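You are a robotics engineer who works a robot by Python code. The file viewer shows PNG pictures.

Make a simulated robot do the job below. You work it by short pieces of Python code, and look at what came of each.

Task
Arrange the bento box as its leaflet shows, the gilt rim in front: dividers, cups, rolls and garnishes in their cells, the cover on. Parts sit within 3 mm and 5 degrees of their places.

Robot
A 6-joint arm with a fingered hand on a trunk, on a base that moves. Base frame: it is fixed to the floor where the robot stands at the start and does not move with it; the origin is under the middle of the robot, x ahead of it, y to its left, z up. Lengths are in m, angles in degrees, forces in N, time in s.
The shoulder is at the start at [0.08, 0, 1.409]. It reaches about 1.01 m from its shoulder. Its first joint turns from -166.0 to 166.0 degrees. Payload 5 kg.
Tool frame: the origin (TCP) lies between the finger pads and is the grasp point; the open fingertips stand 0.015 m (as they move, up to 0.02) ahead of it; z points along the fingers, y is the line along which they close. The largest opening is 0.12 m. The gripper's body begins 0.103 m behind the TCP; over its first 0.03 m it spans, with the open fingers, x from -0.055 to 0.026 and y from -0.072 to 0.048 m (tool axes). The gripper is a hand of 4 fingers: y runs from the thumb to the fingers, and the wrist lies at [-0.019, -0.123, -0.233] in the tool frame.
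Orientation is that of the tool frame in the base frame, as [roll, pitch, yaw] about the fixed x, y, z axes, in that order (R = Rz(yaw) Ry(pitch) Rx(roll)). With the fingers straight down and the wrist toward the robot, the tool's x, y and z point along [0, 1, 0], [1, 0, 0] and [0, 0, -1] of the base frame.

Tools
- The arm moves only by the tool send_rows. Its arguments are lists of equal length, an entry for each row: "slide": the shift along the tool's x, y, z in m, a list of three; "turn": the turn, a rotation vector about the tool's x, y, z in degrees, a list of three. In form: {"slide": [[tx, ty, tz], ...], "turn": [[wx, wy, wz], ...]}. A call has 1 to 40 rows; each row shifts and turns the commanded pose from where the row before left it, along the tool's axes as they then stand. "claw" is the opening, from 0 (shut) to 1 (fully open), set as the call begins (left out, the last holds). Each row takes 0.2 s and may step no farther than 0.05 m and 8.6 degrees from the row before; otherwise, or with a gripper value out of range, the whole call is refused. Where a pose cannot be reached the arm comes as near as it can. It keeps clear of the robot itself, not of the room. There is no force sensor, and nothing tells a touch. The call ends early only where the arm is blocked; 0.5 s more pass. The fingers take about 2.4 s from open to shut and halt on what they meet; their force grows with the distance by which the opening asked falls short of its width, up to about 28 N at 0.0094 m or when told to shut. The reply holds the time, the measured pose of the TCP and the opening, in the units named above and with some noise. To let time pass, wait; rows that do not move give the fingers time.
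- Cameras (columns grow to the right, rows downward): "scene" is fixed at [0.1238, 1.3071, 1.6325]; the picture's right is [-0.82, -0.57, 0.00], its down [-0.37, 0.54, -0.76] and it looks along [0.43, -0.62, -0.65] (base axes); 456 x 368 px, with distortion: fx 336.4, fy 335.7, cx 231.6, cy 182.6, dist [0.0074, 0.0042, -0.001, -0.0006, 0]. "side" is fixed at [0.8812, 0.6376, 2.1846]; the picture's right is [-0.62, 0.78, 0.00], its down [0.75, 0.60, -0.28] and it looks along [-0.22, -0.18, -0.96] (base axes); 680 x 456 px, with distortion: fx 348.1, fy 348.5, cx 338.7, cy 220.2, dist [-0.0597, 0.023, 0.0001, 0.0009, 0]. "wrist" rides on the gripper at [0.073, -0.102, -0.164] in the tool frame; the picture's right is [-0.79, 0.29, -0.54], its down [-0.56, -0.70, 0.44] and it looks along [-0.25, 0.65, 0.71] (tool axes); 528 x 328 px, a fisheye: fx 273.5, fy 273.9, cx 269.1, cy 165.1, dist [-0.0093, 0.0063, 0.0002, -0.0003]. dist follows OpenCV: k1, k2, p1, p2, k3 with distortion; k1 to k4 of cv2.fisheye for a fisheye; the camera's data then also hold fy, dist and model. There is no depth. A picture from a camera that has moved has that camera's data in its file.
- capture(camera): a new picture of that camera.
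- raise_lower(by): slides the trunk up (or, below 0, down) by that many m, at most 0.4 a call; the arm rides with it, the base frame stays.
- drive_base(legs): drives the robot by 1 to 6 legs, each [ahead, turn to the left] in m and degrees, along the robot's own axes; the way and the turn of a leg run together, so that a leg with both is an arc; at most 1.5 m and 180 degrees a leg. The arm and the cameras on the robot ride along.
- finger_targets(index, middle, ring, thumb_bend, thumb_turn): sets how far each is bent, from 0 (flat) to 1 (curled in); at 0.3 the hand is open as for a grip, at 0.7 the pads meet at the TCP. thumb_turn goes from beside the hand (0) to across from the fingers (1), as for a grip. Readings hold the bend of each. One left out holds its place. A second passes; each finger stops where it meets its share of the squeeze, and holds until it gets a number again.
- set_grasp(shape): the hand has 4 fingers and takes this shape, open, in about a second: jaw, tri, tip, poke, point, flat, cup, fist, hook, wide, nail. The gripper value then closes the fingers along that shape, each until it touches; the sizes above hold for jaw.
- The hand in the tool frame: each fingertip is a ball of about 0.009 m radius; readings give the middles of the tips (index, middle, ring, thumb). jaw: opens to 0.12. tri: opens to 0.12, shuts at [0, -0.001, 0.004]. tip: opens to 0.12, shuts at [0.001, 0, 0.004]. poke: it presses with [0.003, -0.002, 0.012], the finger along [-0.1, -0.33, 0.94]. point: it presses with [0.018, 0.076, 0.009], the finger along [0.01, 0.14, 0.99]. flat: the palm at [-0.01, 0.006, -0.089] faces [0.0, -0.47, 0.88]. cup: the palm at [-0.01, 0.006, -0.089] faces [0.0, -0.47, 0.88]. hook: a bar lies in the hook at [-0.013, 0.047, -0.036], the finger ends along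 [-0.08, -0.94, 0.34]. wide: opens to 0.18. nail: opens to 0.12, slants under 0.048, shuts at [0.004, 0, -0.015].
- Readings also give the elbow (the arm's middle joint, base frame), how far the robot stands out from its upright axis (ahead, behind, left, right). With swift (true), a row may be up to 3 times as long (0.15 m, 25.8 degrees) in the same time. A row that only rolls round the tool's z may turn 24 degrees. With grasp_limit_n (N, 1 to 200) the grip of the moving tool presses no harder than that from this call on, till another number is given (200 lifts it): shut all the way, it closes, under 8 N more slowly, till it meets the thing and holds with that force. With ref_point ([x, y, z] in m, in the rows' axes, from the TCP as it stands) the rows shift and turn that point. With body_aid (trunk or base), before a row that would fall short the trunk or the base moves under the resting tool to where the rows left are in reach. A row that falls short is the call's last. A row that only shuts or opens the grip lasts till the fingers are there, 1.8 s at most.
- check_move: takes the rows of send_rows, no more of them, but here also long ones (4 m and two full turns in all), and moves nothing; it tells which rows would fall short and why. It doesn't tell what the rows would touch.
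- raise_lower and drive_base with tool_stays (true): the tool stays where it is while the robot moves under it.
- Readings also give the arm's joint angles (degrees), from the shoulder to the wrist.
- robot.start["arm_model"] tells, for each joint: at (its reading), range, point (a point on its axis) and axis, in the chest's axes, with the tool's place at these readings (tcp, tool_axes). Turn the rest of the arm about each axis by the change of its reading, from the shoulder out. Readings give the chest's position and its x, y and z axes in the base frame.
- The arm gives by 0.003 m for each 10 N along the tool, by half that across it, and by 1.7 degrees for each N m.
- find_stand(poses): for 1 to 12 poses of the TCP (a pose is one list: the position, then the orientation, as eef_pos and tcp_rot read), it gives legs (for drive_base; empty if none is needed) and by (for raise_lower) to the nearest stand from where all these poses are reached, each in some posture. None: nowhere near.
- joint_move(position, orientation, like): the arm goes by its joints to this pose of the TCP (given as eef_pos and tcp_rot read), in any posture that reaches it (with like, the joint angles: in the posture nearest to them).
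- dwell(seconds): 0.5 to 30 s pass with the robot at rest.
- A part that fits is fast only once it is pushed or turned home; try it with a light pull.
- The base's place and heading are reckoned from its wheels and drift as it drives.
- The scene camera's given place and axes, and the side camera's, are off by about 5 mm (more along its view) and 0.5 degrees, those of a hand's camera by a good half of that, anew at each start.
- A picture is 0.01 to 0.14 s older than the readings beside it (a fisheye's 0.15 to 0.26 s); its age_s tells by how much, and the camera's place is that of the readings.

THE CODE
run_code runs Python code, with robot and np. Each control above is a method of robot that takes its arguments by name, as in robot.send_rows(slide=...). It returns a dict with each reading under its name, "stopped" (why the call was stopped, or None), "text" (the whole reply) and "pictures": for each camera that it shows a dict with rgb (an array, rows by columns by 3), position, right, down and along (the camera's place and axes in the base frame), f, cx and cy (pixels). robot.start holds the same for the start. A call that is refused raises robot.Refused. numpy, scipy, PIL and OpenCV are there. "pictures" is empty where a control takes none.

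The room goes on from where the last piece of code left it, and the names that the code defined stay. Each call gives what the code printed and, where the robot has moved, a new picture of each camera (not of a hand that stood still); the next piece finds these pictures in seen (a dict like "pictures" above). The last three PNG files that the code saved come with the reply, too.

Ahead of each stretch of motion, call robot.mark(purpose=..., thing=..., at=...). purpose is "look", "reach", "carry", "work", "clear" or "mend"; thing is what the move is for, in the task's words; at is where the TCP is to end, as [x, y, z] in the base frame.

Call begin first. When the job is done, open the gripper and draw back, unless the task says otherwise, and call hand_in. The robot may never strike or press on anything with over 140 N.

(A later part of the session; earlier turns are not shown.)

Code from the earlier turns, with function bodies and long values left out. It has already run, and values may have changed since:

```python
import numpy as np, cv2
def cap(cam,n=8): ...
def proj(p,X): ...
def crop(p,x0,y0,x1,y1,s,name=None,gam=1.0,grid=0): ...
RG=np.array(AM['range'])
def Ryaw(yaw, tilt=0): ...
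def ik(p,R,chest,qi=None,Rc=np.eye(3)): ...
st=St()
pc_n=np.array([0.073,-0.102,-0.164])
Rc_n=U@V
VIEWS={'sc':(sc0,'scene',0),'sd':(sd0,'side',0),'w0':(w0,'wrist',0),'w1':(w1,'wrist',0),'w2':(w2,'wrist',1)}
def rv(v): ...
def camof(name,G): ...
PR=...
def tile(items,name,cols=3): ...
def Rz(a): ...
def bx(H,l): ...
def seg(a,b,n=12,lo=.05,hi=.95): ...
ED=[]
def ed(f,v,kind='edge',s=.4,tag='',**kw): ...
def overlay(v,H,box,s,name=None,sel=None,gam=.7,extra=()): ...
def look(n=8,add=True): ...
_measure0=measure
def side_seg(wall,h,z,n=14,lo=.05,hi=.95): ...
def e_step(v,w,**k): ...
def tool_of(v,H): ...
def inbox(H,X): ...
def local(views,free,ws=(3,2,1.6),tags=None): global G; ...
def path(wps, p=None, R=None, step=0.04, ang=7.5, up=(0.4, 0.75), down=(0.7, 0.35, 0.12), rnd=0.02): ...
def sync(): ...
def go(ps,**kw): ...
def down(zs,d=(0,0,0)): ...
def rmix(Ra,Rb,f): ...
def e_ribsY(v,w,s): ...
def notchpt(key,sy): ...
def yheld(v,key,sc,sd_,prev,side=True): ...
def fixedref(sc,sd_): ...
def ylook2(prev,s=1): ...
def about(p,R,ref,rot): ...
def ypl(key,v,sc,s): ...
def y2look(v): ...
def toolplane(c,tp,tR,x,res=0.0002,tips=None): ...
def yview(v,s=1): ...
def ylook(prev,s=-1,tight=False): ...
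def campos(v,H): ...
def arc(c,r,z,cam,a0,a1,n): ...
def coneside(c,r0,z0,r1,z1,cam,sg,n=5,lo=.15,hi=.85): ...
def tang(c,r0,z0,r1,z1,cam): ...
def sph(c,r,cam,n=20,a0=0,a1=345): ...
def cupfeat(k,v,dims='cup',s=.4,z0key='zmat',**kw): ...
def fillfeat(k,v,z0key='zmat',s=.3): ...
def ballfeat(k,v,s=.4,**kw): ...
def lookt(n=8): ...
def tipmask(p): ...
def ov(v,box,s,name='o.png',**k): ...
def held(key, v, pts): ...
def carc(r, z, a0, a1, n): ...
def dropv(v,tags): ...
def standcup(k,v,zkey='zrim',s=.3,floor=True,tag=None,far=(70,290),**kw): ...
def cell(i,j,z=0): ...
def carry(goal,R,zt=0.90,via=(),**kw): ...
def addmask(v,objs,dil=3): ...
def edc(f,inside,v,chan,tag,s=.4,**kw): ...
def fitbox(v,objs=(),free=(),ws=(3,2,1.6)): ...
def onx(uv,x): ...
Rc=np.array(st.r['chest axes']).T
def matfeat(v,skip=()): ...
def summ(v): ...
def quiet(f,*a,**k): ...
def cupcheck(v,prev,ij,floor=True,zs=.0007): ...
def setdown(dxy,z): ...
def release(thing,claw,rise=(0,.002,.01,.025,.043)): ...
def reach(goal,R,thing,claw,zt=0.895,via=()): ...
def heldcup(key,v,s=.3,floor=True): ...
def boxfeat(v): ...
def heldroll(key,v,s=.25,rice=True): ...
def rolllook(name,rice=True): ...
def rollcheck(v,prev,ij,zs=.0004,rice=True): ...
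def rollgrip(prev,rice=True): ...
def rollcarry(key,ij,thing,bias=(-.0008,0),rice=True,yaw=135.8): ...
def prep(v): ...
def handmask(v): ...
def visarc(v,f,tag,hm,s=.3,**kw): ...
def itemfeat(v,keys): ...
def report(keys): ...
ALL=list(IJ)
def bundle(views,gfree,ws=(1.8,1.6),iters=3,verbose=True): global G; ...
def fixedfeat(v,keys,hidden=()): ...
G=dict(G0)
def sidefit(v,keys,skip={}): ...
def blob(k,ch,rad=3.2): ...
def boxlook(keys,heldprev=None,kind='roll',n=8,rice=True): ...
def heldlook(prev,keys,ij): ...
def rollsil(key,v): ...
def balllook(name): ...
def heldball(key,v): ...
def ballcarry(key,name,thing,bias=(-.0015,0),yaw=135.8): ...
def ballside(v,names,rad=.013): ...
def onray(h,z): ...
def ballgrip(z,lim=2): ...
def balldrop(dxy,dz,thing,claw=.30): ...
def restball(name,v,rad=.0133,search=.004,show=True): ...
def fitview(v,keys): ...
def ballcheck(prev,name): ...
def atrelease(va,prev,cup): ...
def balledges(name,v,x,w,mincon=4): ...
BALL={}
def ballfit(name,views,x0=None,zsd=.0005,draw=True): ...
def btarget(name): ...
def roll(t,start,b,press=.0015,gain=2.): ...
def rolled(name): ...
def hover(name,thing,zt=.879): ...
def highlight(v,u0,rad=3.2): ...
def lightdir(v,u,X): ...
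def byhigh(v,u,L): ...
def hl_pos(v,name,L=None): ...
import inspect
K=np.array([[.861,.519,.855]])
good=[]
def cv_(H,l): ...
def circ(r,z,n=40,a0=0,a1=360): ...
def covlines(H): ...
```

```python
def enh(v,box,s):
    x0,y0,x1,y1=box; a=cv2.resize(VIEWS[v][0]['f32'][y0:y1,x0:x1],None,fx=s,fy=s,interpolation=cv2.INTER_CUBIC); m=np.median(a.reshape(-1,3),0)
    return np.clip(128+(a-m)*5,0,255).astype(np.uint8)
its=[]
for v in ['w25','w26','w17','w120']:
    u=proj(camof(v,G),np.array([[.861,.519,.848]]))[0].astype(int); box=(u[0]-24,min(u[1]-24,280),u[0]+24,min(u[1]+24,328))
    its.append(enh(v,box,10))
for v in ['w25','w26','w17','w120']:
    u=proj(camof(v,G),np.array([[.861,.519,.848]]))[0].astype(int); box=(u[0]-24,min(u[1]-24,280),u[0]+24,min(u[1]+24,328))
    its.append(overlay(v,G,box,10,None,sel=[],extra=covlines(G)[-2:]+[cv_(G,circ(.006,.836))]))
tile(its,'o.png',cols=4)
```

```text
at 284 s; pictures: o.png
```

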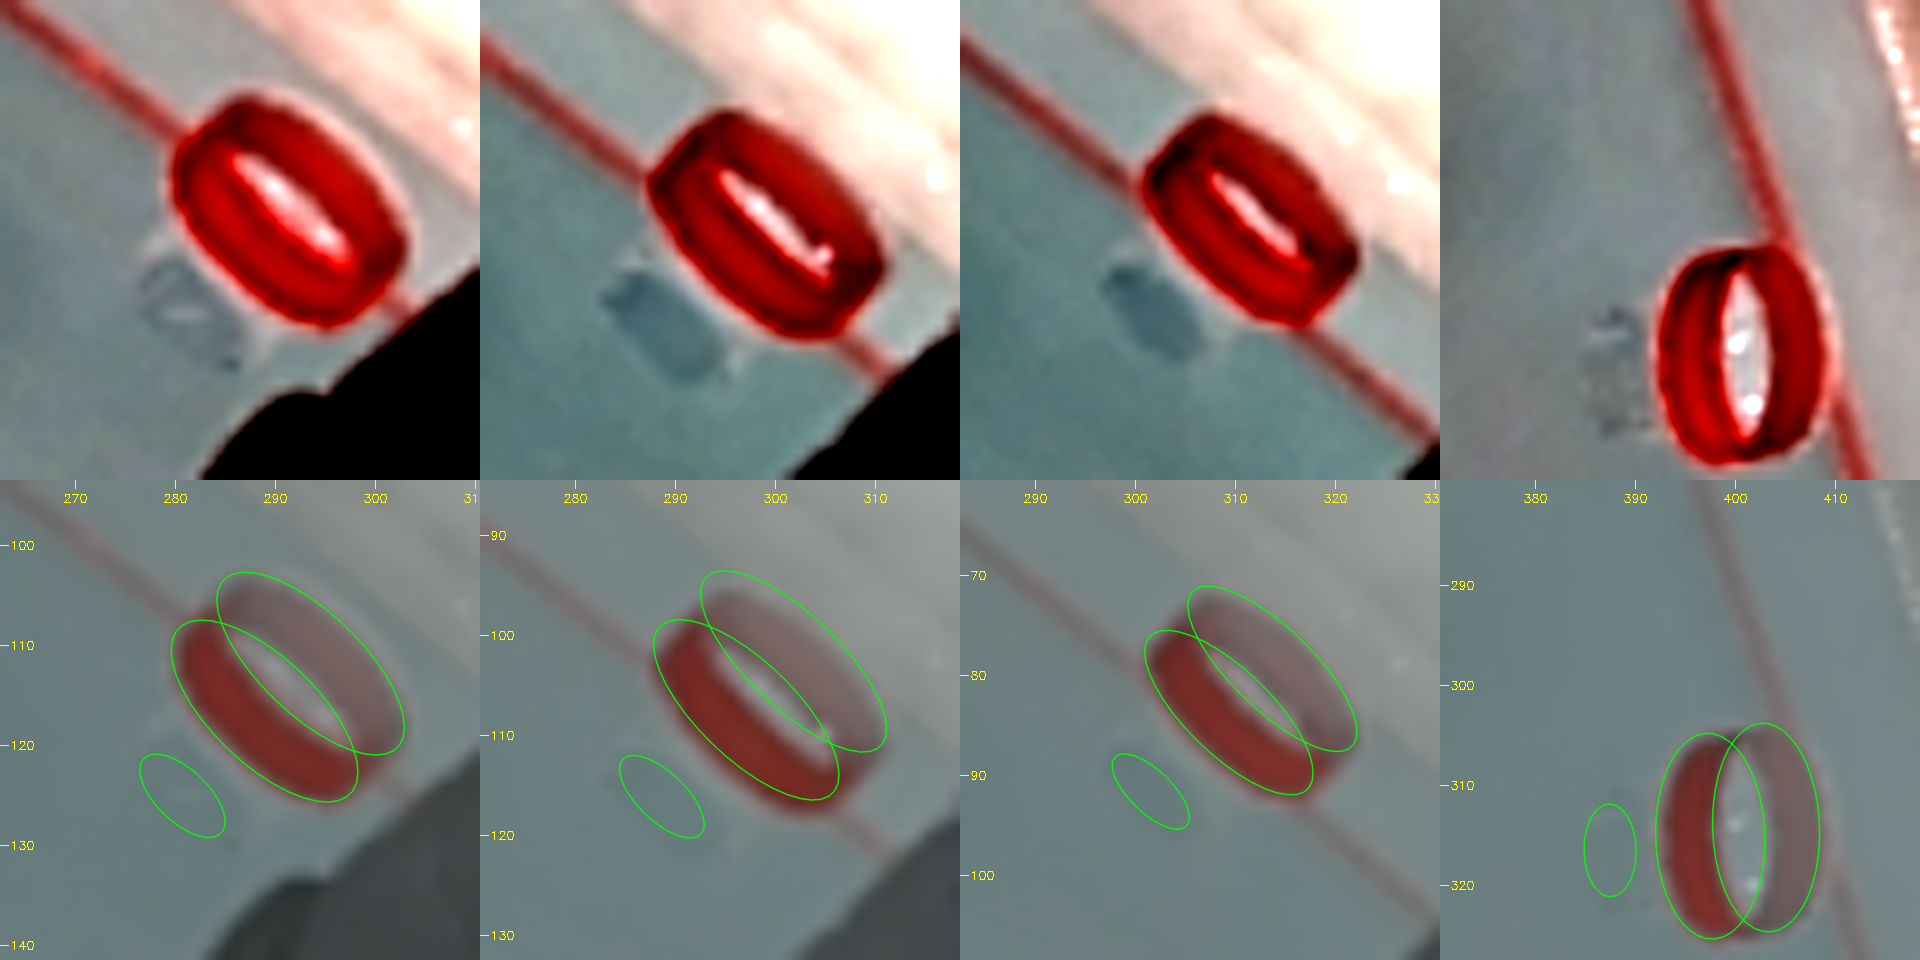

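```python
RED=np.array([1,-.6,-.4])
def covfeat(v,W,sides='LBRF',knob=True,nomask=False,n=24,zk='covd'):
    # W(H,l): cover frame (z from its bottom edge) to base frame
    c=camof(v,G)
    for w in sides:
        ed(lambda H,w=w:W(H,side_seg(w,H['cs'][0],H['cs'][1],n=n,lo=.03,hi=.97)),v,'ridge',s=.3,tag='cov'+w,chan=RED,mincon=9,nomask=nomask)
    if knob:
        o=W(G,np.zeros((1,3)))[0]; ex=W(G,np.array([[1.,0,0]]))[0]-o; ey=W(G,np.array([[0,1.,0]]))[0]-o; d=c['position']-o; a0=np.degrees(np.arctan2(d@ey,d@ex))
        for tag,zi,a,b_,sg in (('kNb',1,-65,65,1),('kNt',2,-40,40,-1),('kFt',2,115,245,1),('kFb',1,140,220,-1)):
            f=lambda H,zi=zi,a=a,b_=b_:W(H,circ(H['kn'][0],H['kn'][zi],9,a0+a,a0+b_))
            uv=proj(c,f(G)); t=uv[5]-uv[3]; nn=np.array([t[1],-t[0]]); cen=proj(c,W(G,np.array([[0,0,G['kn'][1:].mean()]])))[0]
            mid=proj(c,W(G,circ(G['kn'][0],G['kn'][1:].mean(),3,a0+a,a0+b_)))[1]
            s_=np.sign((mid-uv[4])@nn)
            ed(f,v,tag=tag,s=.35,chan=np.array([.15,-.65,-.5])*s_*(1 if tag[1]=='N' else 1) if tag[1]=='N' else RED*s_,mincon=4,nomask=nomask)
        for sg in (1,-1):
            f=lambda H,sg=sg:W(H,np.array([[H['kn'][0]*np.cos(np.radians(a0+sg*87)),H['kn'][0]*np.sin(np.radians(a0+sg*87)),z] for z in np.linspace(H['kn'][1]+.002,H['kn'][2]-.002,4)]))
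            uv=proj(c,f(G)); t=uv[-1]-uv[0]; nn=np.array([t[1],-t[0]]); s_=np.sign((cen-uv.mean(0))@nn)
            ed(f,v,tag='kS',s=.35,chan=np.array([.15,-.65,-.5])*s_,mincon=4,nomask=nomask)
Wt=lambda H,l:cv_(H,l)+[0,0,.8016]
G['cs']=np.array([.1023,.0014]); G['kn']=np.array([.0127,.0494,.0574])
PR['cs']=(G['cs'].copy(),np.array([.002,.0005])); PR['kn']=(G['kn'].copy(),np.array([.001,.003,.003])); PR['cov']=(G['cov'].copy(),np.array([.005,.005,2.]))
CV={'w25':'LBF','w26':'LBF','w17':'LB','w2':'LB','w10':'LB','w114':'BF','w120':'BF','w118':'BF','w79':'LBF','w82':'LBF','w5':'LBRF','w13':'LBRF'}
CT=['covL','covB','covR','covF','kNb','kNt','kFt','kFb','kS']
for v,s_ in CV.items():
    dropv(v,CT); covfeat(v,Wt,s_,nomask=True)
dropv('c_c0',CT); covfeat('c_c0',Wt,'LBRF',knob=False,nomask=True)
local(list(CV)+['c_c0'],['cov','cs','kn'],ws=(2.5,2,1.6),tags=CT)
its=[]
for v in ['w25','w120','w79','w5','w13','c_c0']:
    c=camof(v,G); u=np.vstack([proj(c,X) for X in covlines(G)]); lo=np.maximum(u.min(0)-6,0).astype(int); hi=np.minimum(u.max(0)+6,c['f32'].shape[1::-1]).astype(int)
    its.append(overlay(v,G,(lo[0],lo[1],hi[0],hi[1]),3 if v[0]=='w' else 7,None,sel=[e for e in ED if e['tag'] in CT]))
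tile(its,'o.png')
```

```text
resid [('covB', 14, -0.13), ('covF', 15, -0.15), ('kNb', 9, 0.25), ('kNt', 9, 0.05), ('kFt', 9, -0.09), ('kFb', 8, 0.25), ('kS', 4, -0.66), ('kS', 4, -0.35), ('covB', 7, 0.74), ('covF', 12, -1.41), ('kNb', 8, 1.08), ('kNt', 8, 1.31), ('kFt', 9, -1.2), ('kFb', 8, -0.69), ('kS', 4, 0.19), ('kS', 4, 0.46), ('covL', 2, 0.06), ('covB', 17, 0.1), ('kNb', 9, 0.37), ('kNt', 9, 0.37), ('kFt', 9, -0.34), ('kFb', 6, 0.44), ('kS', 4, -0.34), ('kS', 4, -0.15), ('covB', 11, -0.44), ('kNb', 9, -0.25), ('kNt', 9, -0.23), ('kFt', 9, 0.41), ('kFb', 7, 0.43), ('kS', 4, 0.17), ('kS', 4, -0.02), ('covL', 1, 0.07), ('covB', 10, -0.52), ('kNb', 9, -0.63), ('kNt', 9, -0.62), ('kFt', 9, 0.5), ('kFb', 7, 1.27), ('kS', 4, -0.69), ('kS', 4, -0.18), ('covB', 13, 0.09), ('covF', 6, 0.27), ('kNb', 9, -0.02), ('kNt', 9, -0.09), ('kFt', 8, 0.29), ('kFb', 9, -0.21), ('kS', 4, 0.24), ('kS', 4, 0.16), ('covB', 14, 0.05), ('covF', 6, 0.28), ('kNb', 7, -0.14), ('kNt', 9, -0.25), ('kFt', 9, 0.43), ('kFb', 9, -0.03), ('kS', 4, 0.27), ('covB', 16, -0.15), ('covF', 5, 0.46), ('kNb', 9, -0.22), ('kNt', 9, -0.43), ('kFt', 9, 0.52), ('kFb', 9, 0.23), ('kS', 4, 0.31), ('kS', 4, 0.27), ('covB', 17, 0.15), ('covF', 5, 0.37), ('kNb', 9, 0.16), ('kNt', 9, 0.13), ('kFt', 9, -0.07), ('kFb', 9, -0.13), ('kS', 4, 0.01), ('kS', 4, 0.08), ('covB', 5, 0.38), ('covF', 6, 0.32), ('kNb', 9, 0.35), ('kNt', 9, 0.1), ('kFt', 9, -0.23), ('kFb', 6, 0.25), ('kS', 4, -0.2), ('kS', 4, 0.25), ('covR', 5, -0.37), ('covF', 22, 0.1), ('covB', 6, 0.16), ('covR', 1, 0.83), ('covF', 5, 0.37)]
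cov [0.8647 0.517  0.304 ] sd [0.0002 0.0001 0.0554]
cs [ 0.1034 -0.002 ] sd [0.0001 0.0002]
kn [0.0132 0.0479 0.0554] sd [0.     0.0001 0.0001]
at 284 s; pictures: o.png
```

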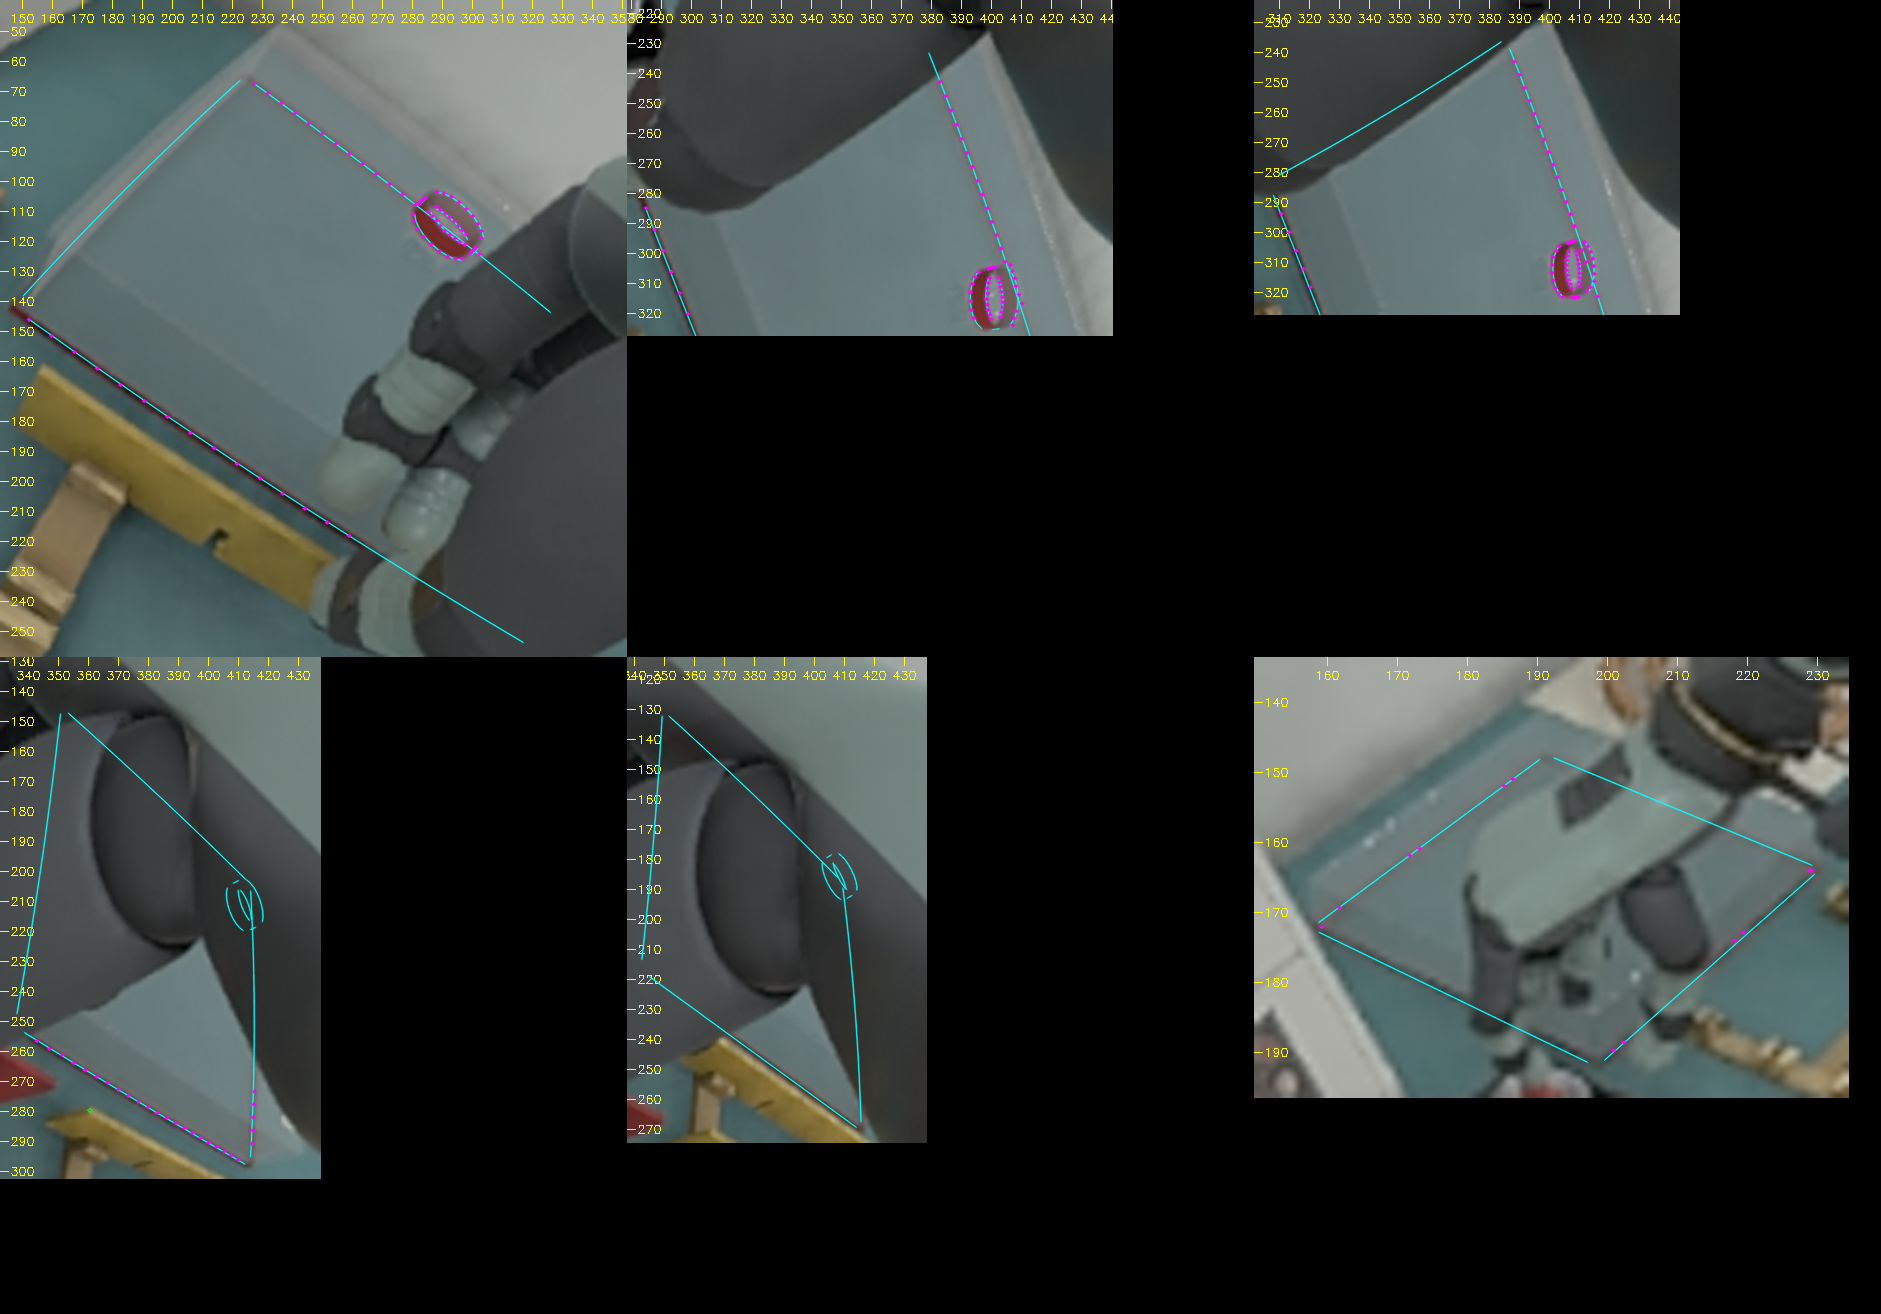

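```python
G['ct']=np.array([.1023,.035]); PR['ct']=(G['ct'].copy(),np.array([.002,.001]))
def covside(v,W,sides='LBRF'):
    for w in sides:
        f=lambda H,w=w:W(H,side_seg(w,H['ct'][0],H['ct'][1],n=16,lo=.06,hi=.94))
        c=camof(v,G); uv=proj(c,f(G)); t=uv[-1]-uv[0]; n=np.array([t[1],-t[0]]); sg=np.sign((proj(c,W(G,np.zeros((1,3))))[0]-uv.mean(0))@n)
        ed(f,v,tag='top'+w,s=.12,chan=np.array([.7,.2,.1])*sg,mincon=4,nomask=True)
G['cov']=np.array([.862,.518,.6]); G['cs']=np.array([.1023,.0014]); PR['cs']=(G['cs'].copy(),np.array([.002,.0002]))
TT=['top'+w for w in 'LBRF']; dropv('s_c0',TT); covside('s_c0',Wt)
local(['s_c0'],['cov','ct'],ws=(1.6,1.2,1.),tags=TT)
overlay('s_c0',G,(275,250,370,345),9,'a.png',sel=[e for e in ED if e['tag'] in TT],extra=[Wt(G,circ(.013,.056))])
VV=['w25','w17','w2','w114','w120','w118','w79','w82','w5','s_c0','c_c0']
keep={v:G['n_'+v].copy() for v in VV if v[0]=='w'}; keepP={v:PR['n_'+v] for v in keep}
for v in keep: PR['n_'+v]=(keep[v],np.array([.0008]*3+[.08]*3))
quiet(local,VV,['cov','cs','kn','ct']+['n_'+v for v in keep],ws=(2,1.5,1.2),tags=CT+TT)
for k in ['cov','cs','kn','ct']: print(k,G[k])
for v in keep: print(v,((G['n_'+v]-keep[v])*[1000,1000,1000,1,1,1]).round(2)); G['n_'+v]=keep[v]; PR['n_'+v]=keepP[v]
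```

```text
resid [('topL', 16, 0.04), ('topB', 16, -0.05), ('topR', 16, 0.04), ('topF', 16, -0.04)]
cov [0.8622 0.5202 0.5089] sd [0.0001 0.0001 0.0617]
ct [0.101 0.035] sd [0.0001 0.001 ]
cov [0.8621 0.5199 0.4662]
cs [0.1019 0.0012]
kn [0.0131 0.0504 0.0578]
ct [0.1012 0.0333]
w25 [ 1.43  1.15  0.62 -0.03  0.07  0.05]
w17 [ 1.06  1.58  1.15  0.01 -0.03  0.06]
w2 [0.76 1.48 0.21 0.   0.07 0.09]
w114 [ 0.53  1.37  0.12 -0.02 -0.04  0.07]
w120 [ 0.61  1.34 -0.08 -0.   -0.06  0.05]
w118 [ 0.58  1.48 -0.13 -0.   -0.03  0.06]
w79 [ 0.37  1.13  0.5  -0.03 -0.03  0.07]
w82 [ 0.46  1.14  0.75 -0.02 -0.08  0.06]
w5 [ 0.82  0.15  0.3   0.02 -0.01  0.  ]
at 284 s; pictures: a.png
```

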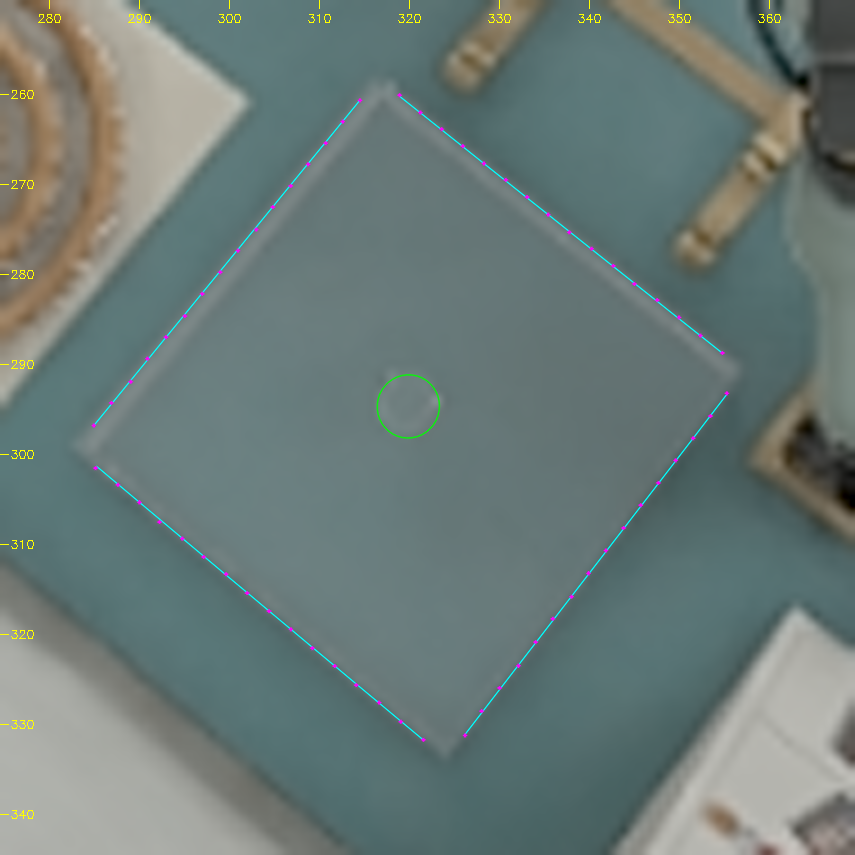

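```python
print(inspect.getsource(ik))
p0=VIEWS['w120'][0]
def simcam(tp,tR):
    m=G['mount']; q=dict(p0); q['position']=tp+tR@(pc_n+m[:3]); q['right'],q['down'],q['along']=(tR@rv(m[3:])@Rc_n).T; return q
trivs=[v for v,(p,k,e) in VIEWS.items() if k=='wrist' and 'tips' in p and abs(p['tips'][1][2])<.01 and p['tips'][2][2]<-.02]
print([(v,np.round(VIEWS[v][0]['tips'],4).tolist()) for v in trivs][-12:])
its=[]
for yaw in (90,105,120,135.8):
    Rr=Ryaw(yaw); tp=np.array([.6719,.755,.8267+.012+.054+.004]); c=simcam(tp,Rr)
    a=(VIEWS[trivs[-1]][0]['f32']*.5).astype(np.uint8).copy()
    for w in 'LBRF':
        cv2.polylines(a,[proj(c,bx(G,side_seg(w,.102,.839,lo=0,hi=1))).round().astype(np.int32)],False,(255,60,60),1)
        cv2.polylines(a,[proj(c,bx(G,side_seg(w,.0988,.8345,lo=0,hi=1))).round().astype(np.int32)],False,(60,255,60),1)
        cv2.putText(a,w,tuple(proj(c,bx(G,side_seg(w,.11,.839,n=3)))[1].astype(int).tolist()),0,.5,(255,255,0),1)
    its.append(a)
    for P in ([.862,.519,.86],[.862,.519,.93],[.69,.6,.93],[.672,.755,.93],[.672,.755,.88]):
        print(yaw,P,ik(np.array(P),Rr,np.array([.27,.424,1.287]),Rc=Rc))
tile(its,'o.png',cols=2)
```

```text
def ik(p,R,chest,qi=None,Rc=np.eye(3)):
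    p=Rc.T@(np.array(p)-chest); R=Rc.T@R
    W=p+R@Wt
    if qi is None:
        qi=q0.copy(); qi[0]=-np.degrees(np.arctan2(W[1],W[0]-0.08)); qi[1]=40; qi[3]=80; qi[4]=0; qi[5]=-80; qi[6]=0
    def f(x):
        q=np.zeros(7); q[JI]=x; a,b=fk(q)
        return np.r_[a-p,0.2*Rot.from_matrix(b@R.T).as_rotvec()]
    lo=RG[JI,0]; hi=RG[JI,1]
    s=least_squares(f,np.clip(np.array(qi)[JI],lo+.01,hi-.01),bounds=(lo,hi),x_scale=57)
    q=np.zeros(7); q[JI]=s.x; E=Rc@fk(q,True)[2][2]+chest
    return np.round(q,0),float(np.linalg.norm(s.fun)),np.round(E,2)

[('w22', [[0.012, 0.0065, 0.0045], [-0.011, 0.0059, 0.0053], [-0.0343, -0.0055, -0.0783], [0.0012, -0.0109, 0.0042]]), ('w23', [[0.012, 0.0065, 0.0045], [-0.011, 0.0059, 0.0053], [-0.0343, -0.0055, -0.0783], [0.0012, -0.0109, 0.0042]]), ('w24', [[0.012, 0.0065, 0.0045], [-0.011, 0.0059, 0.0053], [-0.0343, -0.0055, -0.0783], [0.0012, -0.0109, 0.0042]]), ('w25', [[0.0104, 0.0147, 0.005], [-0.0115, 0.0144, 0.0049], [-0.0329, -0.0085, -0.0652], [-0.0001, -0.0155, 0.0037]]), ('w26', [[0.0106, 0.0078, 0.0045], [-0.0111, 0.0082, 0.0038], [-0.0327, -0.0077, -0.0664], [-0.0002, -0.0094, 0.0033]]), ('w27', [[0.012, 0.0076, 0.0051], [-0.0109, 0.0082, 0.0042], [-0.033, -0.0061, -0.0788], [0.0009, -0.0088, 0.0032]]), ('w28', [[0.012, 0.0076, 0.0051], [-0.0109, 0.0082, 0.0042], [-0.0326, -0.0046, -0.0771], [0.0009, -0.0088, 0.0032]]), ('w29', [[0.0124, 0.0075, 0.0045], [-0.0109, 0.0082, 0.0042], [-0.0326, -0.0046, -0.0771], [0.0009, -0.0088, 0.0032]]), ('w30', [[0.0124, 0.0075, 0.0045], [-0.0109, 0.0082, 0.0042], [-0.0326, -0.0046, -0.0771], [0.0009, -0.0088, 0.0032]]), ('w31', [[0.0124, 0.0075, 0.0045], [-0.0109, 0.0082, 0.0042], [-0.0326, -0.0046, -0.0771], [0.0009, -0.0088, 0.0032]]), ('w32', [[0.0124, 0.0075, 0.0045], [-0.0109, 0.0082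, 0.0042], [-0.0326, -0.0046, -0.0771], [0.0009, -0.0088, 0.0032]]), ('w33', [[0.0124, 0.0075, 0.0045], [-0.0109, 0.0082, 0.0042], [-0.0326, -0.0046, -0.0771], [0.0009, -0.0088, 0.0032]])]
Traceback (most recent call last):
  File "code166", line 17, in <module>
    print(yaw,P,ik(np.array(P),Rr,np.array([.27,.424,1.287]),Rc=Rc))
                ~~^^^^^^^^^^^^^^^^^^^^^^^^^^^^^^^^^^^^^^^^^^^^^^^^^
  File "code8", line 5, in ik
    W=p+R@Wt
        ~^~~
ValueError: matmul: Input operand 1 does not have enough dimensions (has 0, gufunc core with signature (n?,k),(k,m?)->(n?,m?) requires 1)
at 284 s; pictures: none, as the robot has not moved
```

```python
Wtab=Wt; Wt=np.array([-.019,-.123,-.233])
its=[]
for yaw in (90,105,120,135.8):
    Rr=Ryaw(yaw); tp=np.array([.6719,.755,.8267+.012+.054+.004]); c=simcam(tp,Rr)
    a=(VIEWS['w25'][0]['f32']*.6).astype(np.uint8).copy()
    for w in 'LBRF':
        cv2.polylines(a,[proj(c,bx(G,side_seg(w,.102,.839,lo=0,hi=1))).round().astype(np.int32)],False,(255,60,60),1)
        cv2.polylines(a,[proj(c,bx(G,side_seg(w,.0988,.8345,lo=0,hi=1))).round().astype(np.int32)],False,(60,255,60),1)
        cv2.putText(a,w,tuple(proj(c,bx(G,side_seg(w,.11,.839,n=3)))[1].astype(int).tolist()),0,.5,(255,255,0),1)
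    its.append(a)
    for P in ([.862,.519,.86],[.862,.519,.93],[.69,.6,.93],[.672,.755,.93],[.672,.755,.88]):
        q,e,E=ik(np.array(P),Rr,np.array([.27,.424,1.287]),Rc=Rc); print(yaw,P,q,round(e,4),E)
tile(its,'o.png',cols=2); print(RG)
```

```text
90 [0.862, 0.519, 0.86] [-53.  14.   0. 116. -10. -94.  13.] 0.0 [0.47 0.42 0.9 ]
90 [0.862, 0.519, 0.93] [ -53.   21.    0.  121.  -10. -106.   11.] 0.0 [0.51 0.43 0.92]
90 [0.69, 0.6, 0.93] [ -78.    8.    0.  140.  -26. -115.   23.] 0.0051 [0.4  0.44 0.89]
90 [0.672, 0.755, 0.93] [ -96.   20.    0.  122.  -35. -115.   36.] 0.0033 [0.42 0.53 0.92]
90 [0.672, 0.755, 0.88] [ -96.   16.    0.  118.  -33. -109.   41.] 0.0 [0.41 0.5  0.91]
105 [0.862, 0.519, 0.86] [-49.  15.   0. 116.   1. -93.  -2.] 0.0 [0.47 0.41 0.9 ]
105 [0.862, 0.519, 0.93] [ -49.   21.    0.  120.    2. -105.   -2.] 0.0 [0.51 0.42 0.92]
105 [0.69, 0.6, 0.93] [ -72.    8.    0.  142.  -13. -114.   11.] 0.0 [0.41 0.43 0.89]
105 [0.672, 0.755, 0.93] [ -92.   18.    0.  125.  -25. -112.   25.] 0.0 [0.43 0.51 0.91]
105 [0.672, 0.755, 0.88] [ -92.   13.    0.  122.  -24. -104.   28.] 0.0 [0.41 0.48 0.9 ]
120 [0.862, 0.519, 0.86] [-45.  16.   0. 114.  13. -94. -16.] 0.0 [0.48 0.4  0.91]
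120 [0.862, 0.519, 0.93] [ -45.   22.    0.  118.   13. -105.  -14.] 0.0 [0.52 0.4  0.93]
120 [0.69, 0.6, 0.93] [ -66.    8.    0.  142.    0. -113.   -0.] 0.0 [0.42 0.42 0.89]
120 [0.672, 0.755, 0.93] [ -88.   17.    0.  127.  -13. -109.   13.] 0.0 [0.43 0.5  0.91]
120 [0.672, 0.755, 0.88] [ -88.   12.    0.  124.  -13. -100.   15.] 0.0 [0.41 0.47 0.9 ]
135.8 [0.862, 0.519, 0.86] [-42.  19.   0. 110.  23. -98. -31.] 0.0 [0.5  0.39 0.91]
135.8 [0.862, 0.519, 0.93] [ -42.   25.    0.  114.   24. -107.  -27.] 0.0 [0.54 0.39 0.93]
135.8 [0.69, 0.6, 0.93] [ -60.    9.    0.  140.   15. -114.  -12.] 0.0 [0.43 0.42 0.89]
135.8 [0.672, 0.755, 0.93] [ -83.   17.    0.  128.   -0. -108.    0.] 0.0 [0.44 0.49 0.91]
135.8 [0.672, 0.755, 0.88] [-83.  12.   0. 124.  -0. -99.   0.] 0.0 [0.42 0.46 0.9 ]
[[-164.  164.]
 [ -66.  124.]
 [   0.    0.]
 [   2.  147.]
 [-164.  164.]
 [-115.  115.]
 [-172.  172.]]
at 284 s; pictures: o.png
```

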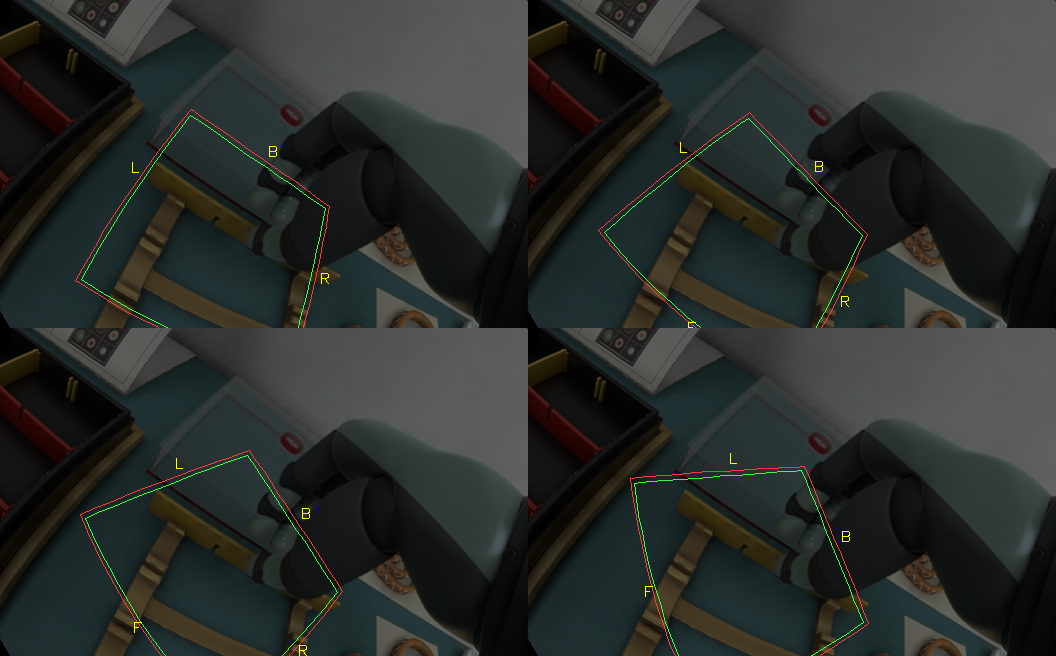

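```python
R=Ryaw(120); yt=R[:,1]
kg=np.r_[np.array([.862,.519])-yt[:2]*.001,.859]
robot.mark(purpose='reach',thing='cover',at=[float(x) for x in kg])
ps=path([(np.array([.722,.665,.892]),st.R),(np.r_[kg[:2]-[.012,-.012],.897],R),(np.r_[kg[:2]-[.001,0],.888],R)],step=.04,rnd=.02,up=(.3,.7),down=(.7,.4,.15))
print(np.array([p for p,_ in ps])); go(ps)
st.r=robot.set_grasp(shape='tri'); print(st.r['eef_pos'],st.r['fingertips'],st.r['elbow'],st.r['chest position'])
v=look(8); dropv(v,CT); covfeat(v,Wtab,'LBRF',nomask=True)
ov(v,(0,0,528,328),3,'o.png');
```

```text
[[0.7175 0.6698 0.8818]
 [0.7314 0.6551 0.8916]
 [0.756  0.629  0.8933]
 [0.7809 0.6027 0.8943]
 [0.8058 0.5763 0.8953]
 [0.8308 0.5499 0.8963]
 [0.8477 0.5319 0.8943]
 [0.8569 0.522  0.8906]
 [0.8601 0.5185 0.888 ]]
stopped: None {'time': 286.3, 'eef_pos': [0.8602, 0.5177, 0.8869], 'tcp_rot': [-179.9, -0.2, 120.0], 'finger_gap': 0.0378, 'fingertips': [[-0.0005, 0.0276, 0.0044], [-0.0105, -0.0038, -0.0557], [-0.0329, -0.0089, -0.0657], [0.0003, -0.0291, 0.0029]], 'joint angles': [-44.8, 18.1, 0.0, 115.8, 13.2, -98.8, -15.5], 'chest position': [0.2699, 0.4239, 1.2873]}
  cmd [0.8601 0.5185 0.888 ] err mm [ 0.1 -0.8 -1.1] deg [0.12 0.19 0.  ]
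[0.8591, 0.5184, 0.8865] [[0.0097, 0.0677, 0.0036], [-0.0119, 0.0607, 0.0048], [-0.0329, -0.0089, -0.0657], [-0.0001, -0.0684, 0.0007]] [0.4952, 0.4008, 0.9112] [0.2699, 0.4239, 1.2873]
w121 cam-derived tool [0.8606 0.5177 0.8849] minus cmd mm [ 0.5 -0.8 -3.1] deg [0.09 0.16 0.1 ]
at 288 s; pictures: scene, wrist, side, o.png
```

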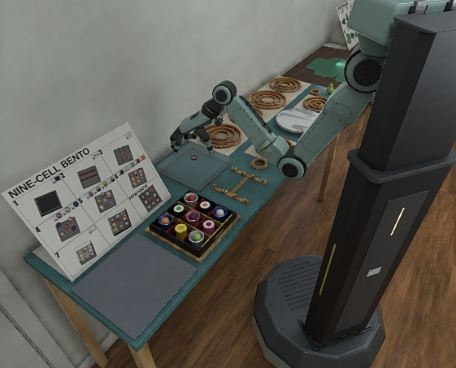

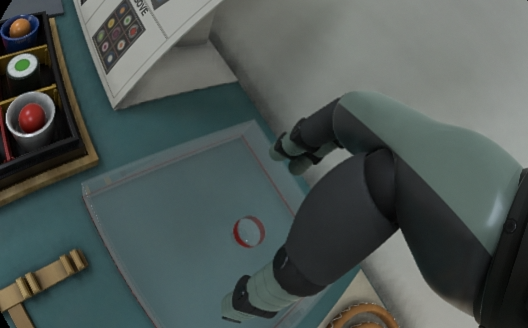

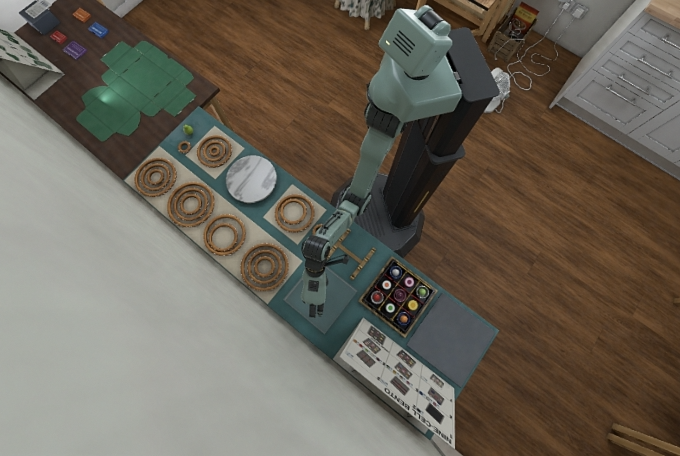

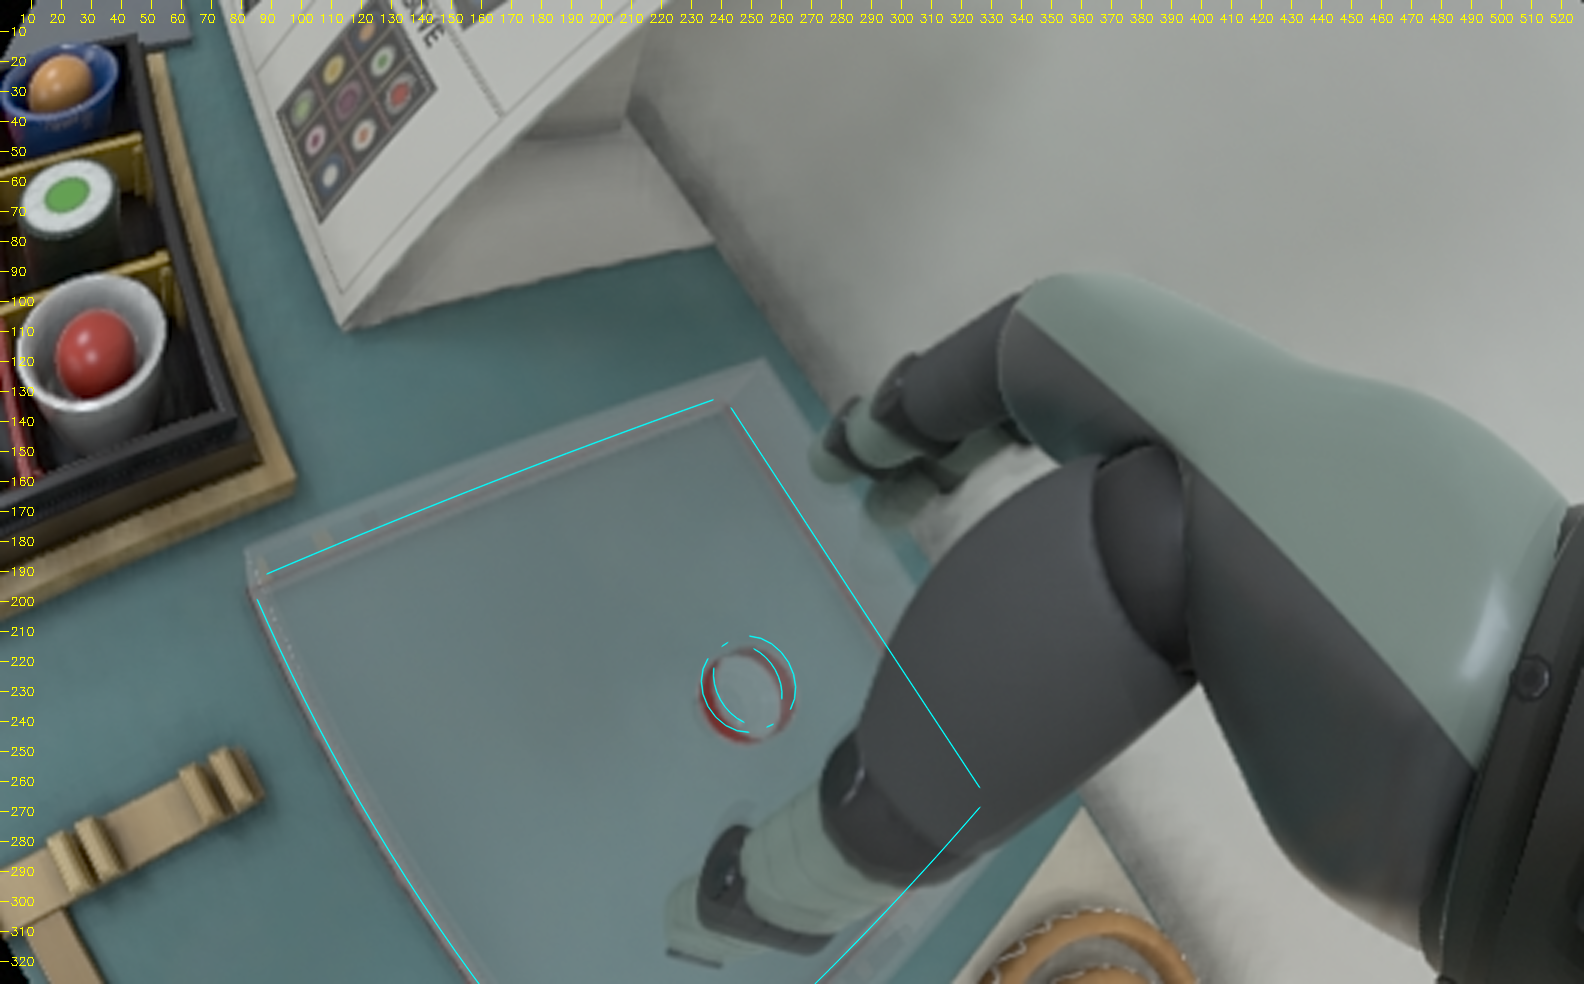

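```python
v=look(10); PR['n_'+v]=(np.zeros(6),np.array([.003]*3+[.12]*3)); G['n_'+v]=np.array([.0015,.003,0,0,0,0]); dropv(v,CT); covfeat(v,Wtab,'LBF',nomask=True)
for e in ED:
    if e['v']==v and e['tag'].startswith('cov'): e['kw']['mincon']=5
local([v],['n_'+v],ws=(3,2,1.6),tags=CT)
tp,tR=tool_of(v,G); print('tool',tp,'minus cmd',((tp-st.p)*1000).round(1))
ov(v,(70,110,340,328),5,'o.png');
VIEWS['s_c1']=(cap('side',32),'side',0); crop(VIEWS['s_c1'][0],355,255,440,340,10,'a.png');
```

```text
w122 cam-derived tool [0.8606 0.5176 0.8849] minus cmd mm [ 0.4 -0.9 -3.1] deg [0.08 0.17 0.1 ]
resid [('covL', 19, -0.07), ('covB', 15, 0.01), ('covF', 13, 0.1), ('kNb', 9, 0.07), ('kNt', 9, -0.01), ('kFt', 9, 0.15), ('kFb', 9, -0.2), ('kS', 4, 1.07), ('kS', 4, -0.65)]
n_w122 [ 0.0015  0.0028  0.0011 -0.1982  0.1501 -0.0391] sd [0.0001 0.0001 0.0002 0.0712 0.0512 0.0595]
tool [0.8621 0.5205 0.8861] minus cmd [ 1.9  2.  -1.9]
at 294 s; pictures: o.png, a.png
```

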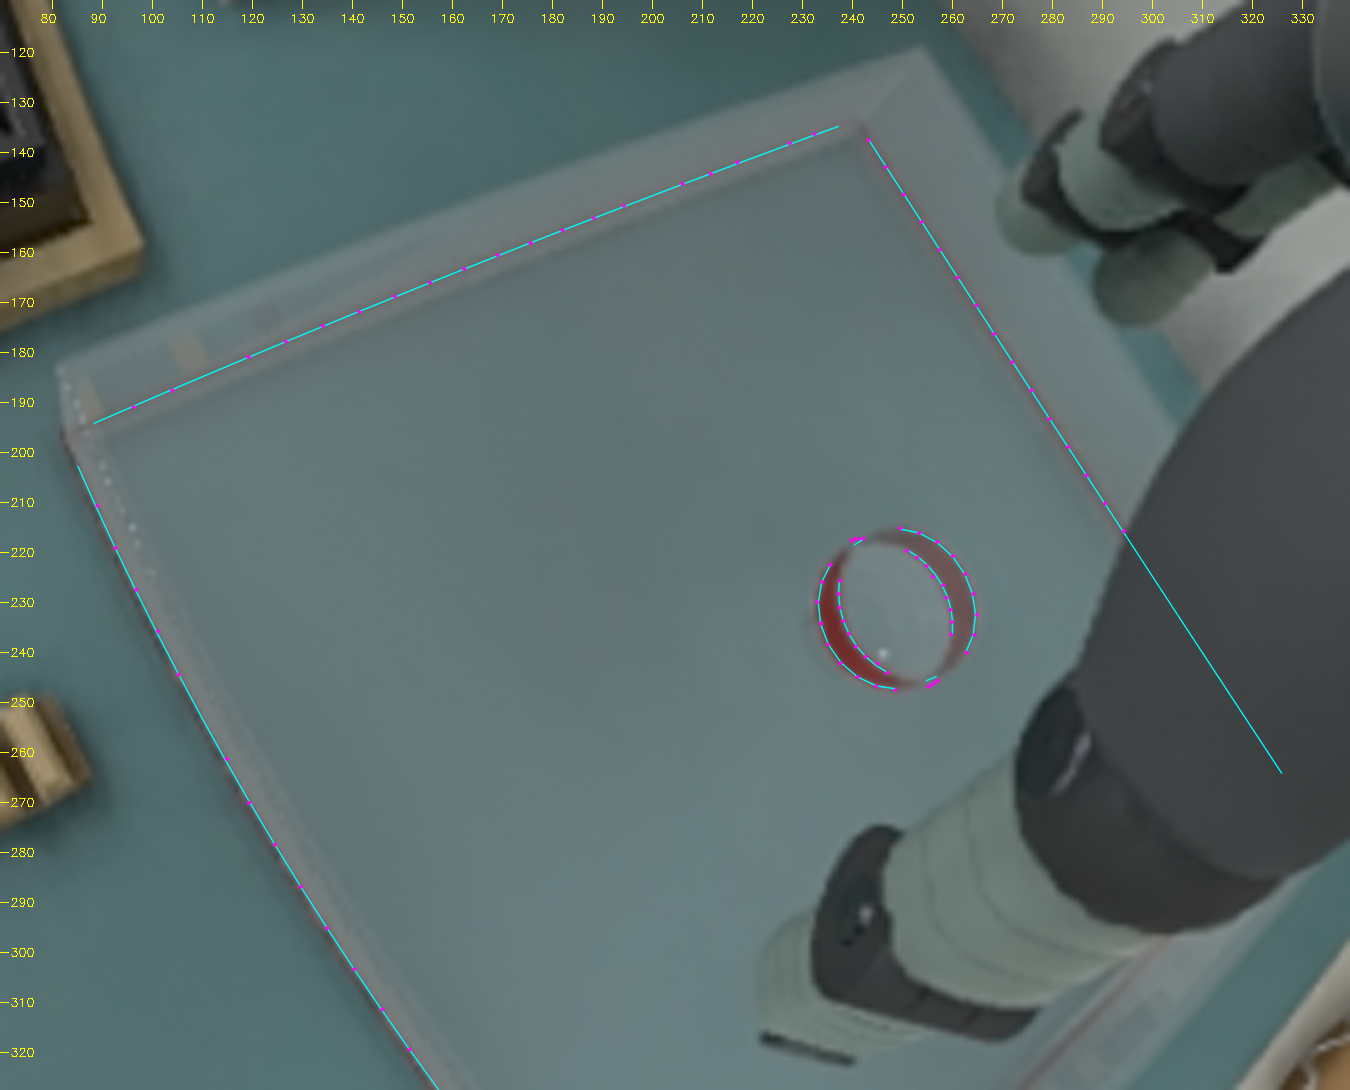

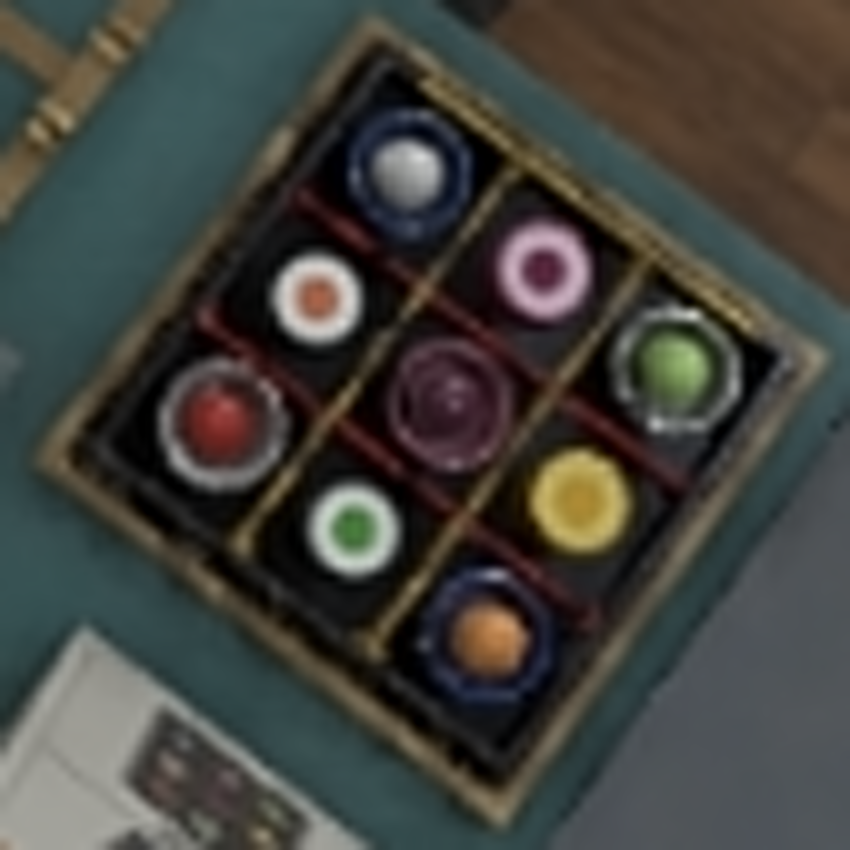

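```python
sidefit('s_c1',ALL)
its=[]
for nm in ['b_red','b_orange','b_green','b_white','b_purple']:
    old=BALL[nm].copy()
    try:
        a=ballfit(nm,['s_c1'],x0=old[:2]); 
        a2=ballfit(nm,['w120'],x0=old[:2]); print('   highlight',hl_pos('w120',nm)); its+=a+a2
    except Exception as e: print(nm,e)
    BALL[nm]=old
tile(its,'o.png',cols=4)
```

```text
P_blue1 n 31 rms 0.27 r 0.0249 err [-0.1 -1. ] minus wrist [-0.2 -0.8]
P_pink n 36 rms 0.29 r 0.0245 err [0.8 0.6] minus wrist [ 0.  -0.1]
P_blue2 n 30 rms 0.34 r 0.025 err [ 0.8 -0.1] minus wrist [0.5 0.5]
P_silverA n 34 rms 0.22 r 0.0248 err [-0.3 -0.8] minus wrist [-0.  -0.6]
P_silverB n 36 rms 0.12 r 0.0245 err [-2.  -0.9] minus wrist [-0.2 -0.1]
R_green n 36 rms 0.04 r 0.0165 err [-1.3 -0.6] minus wrist [ 0.  -0.1]
R_pink n 36 rms 0.05 r 0.0085 err [-0.2 -0.1] minus wrist [ 0.6 -0.2]
R_yellow n 36 rms 0.1 r 0.0182 err [-0.3 -1.6] minus wrist [-0.  -0.6]
R_salmon n 36 rms 0.05 r 0.0165 err [-0.2 -0.2] minus wrist [0.2 0.3]
b_red ['s_c1'] n [36] rms 0.12 z 0.838 r 0.0117 to cell [-1.9 -1.6] 2.5 to cup [-0.  -0.9]
b_red ['w120'] n [23] rms 0.35 z 0.838 r 0.0127 to cell [-1.4 -1.6] 2.1 to cup [ 0.5 -0.9]
   highlight [-2.  -1.4]
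b_orange ['s_c1'] n [36] rms 0.17 z 0.838 r 0.0124 to cell [-1.  2.] 2.3 to cup [-1.   2.3]
b_orange ['w120'] n [24] rms 0.21 z 0.838 r 0.0131 to cell [0.3 1.9] 2.0 to cup [0.3 2.2]
   highlight [-0.6  1.6]
b_green ['s_c1'] n [36] rms 0.14 z 0.838 r 0.0119 to cell [-2.6 -1. ] 2.8 to cup [-2.4 -0.8]
b_green ['w120'] n [26] rms 0.14 z 0.838 r 0.013 to cell [-1.3 -0.9] 1.5 to cup [-1.  -0.6]
   highlight [-1.5 -1.2]
b_white ['s_c1'] n [36] rms 0.16 z 0.838 r 0.0126 to cell [ 0.2 -0.6] 0.6 to cup [-0.2 -0.1]
b_white ['w120'] n [36] rms 0.13 z 0.838 r 0.0135 to cell [ 0.5 -1. ] 1.1 to cup [ 0.1 -0.5]
   highlight [ 0.3 -0.7]
b_purple ['s_c1'] n [31] rms 0.48 z 0.838 r 0.0116 to cell [ 6.8 -2.5] 7.3 to cup [ 6.  -3.2]
b_purple ['w120'] n [29] rms 0.32 z 0.838 r 0.0121 to cell [0.5 0.2] 0.5 to cup [-0.3 -0.5]
   highlight [0.2 0.5]
at 294 s; pictures: o.png
```

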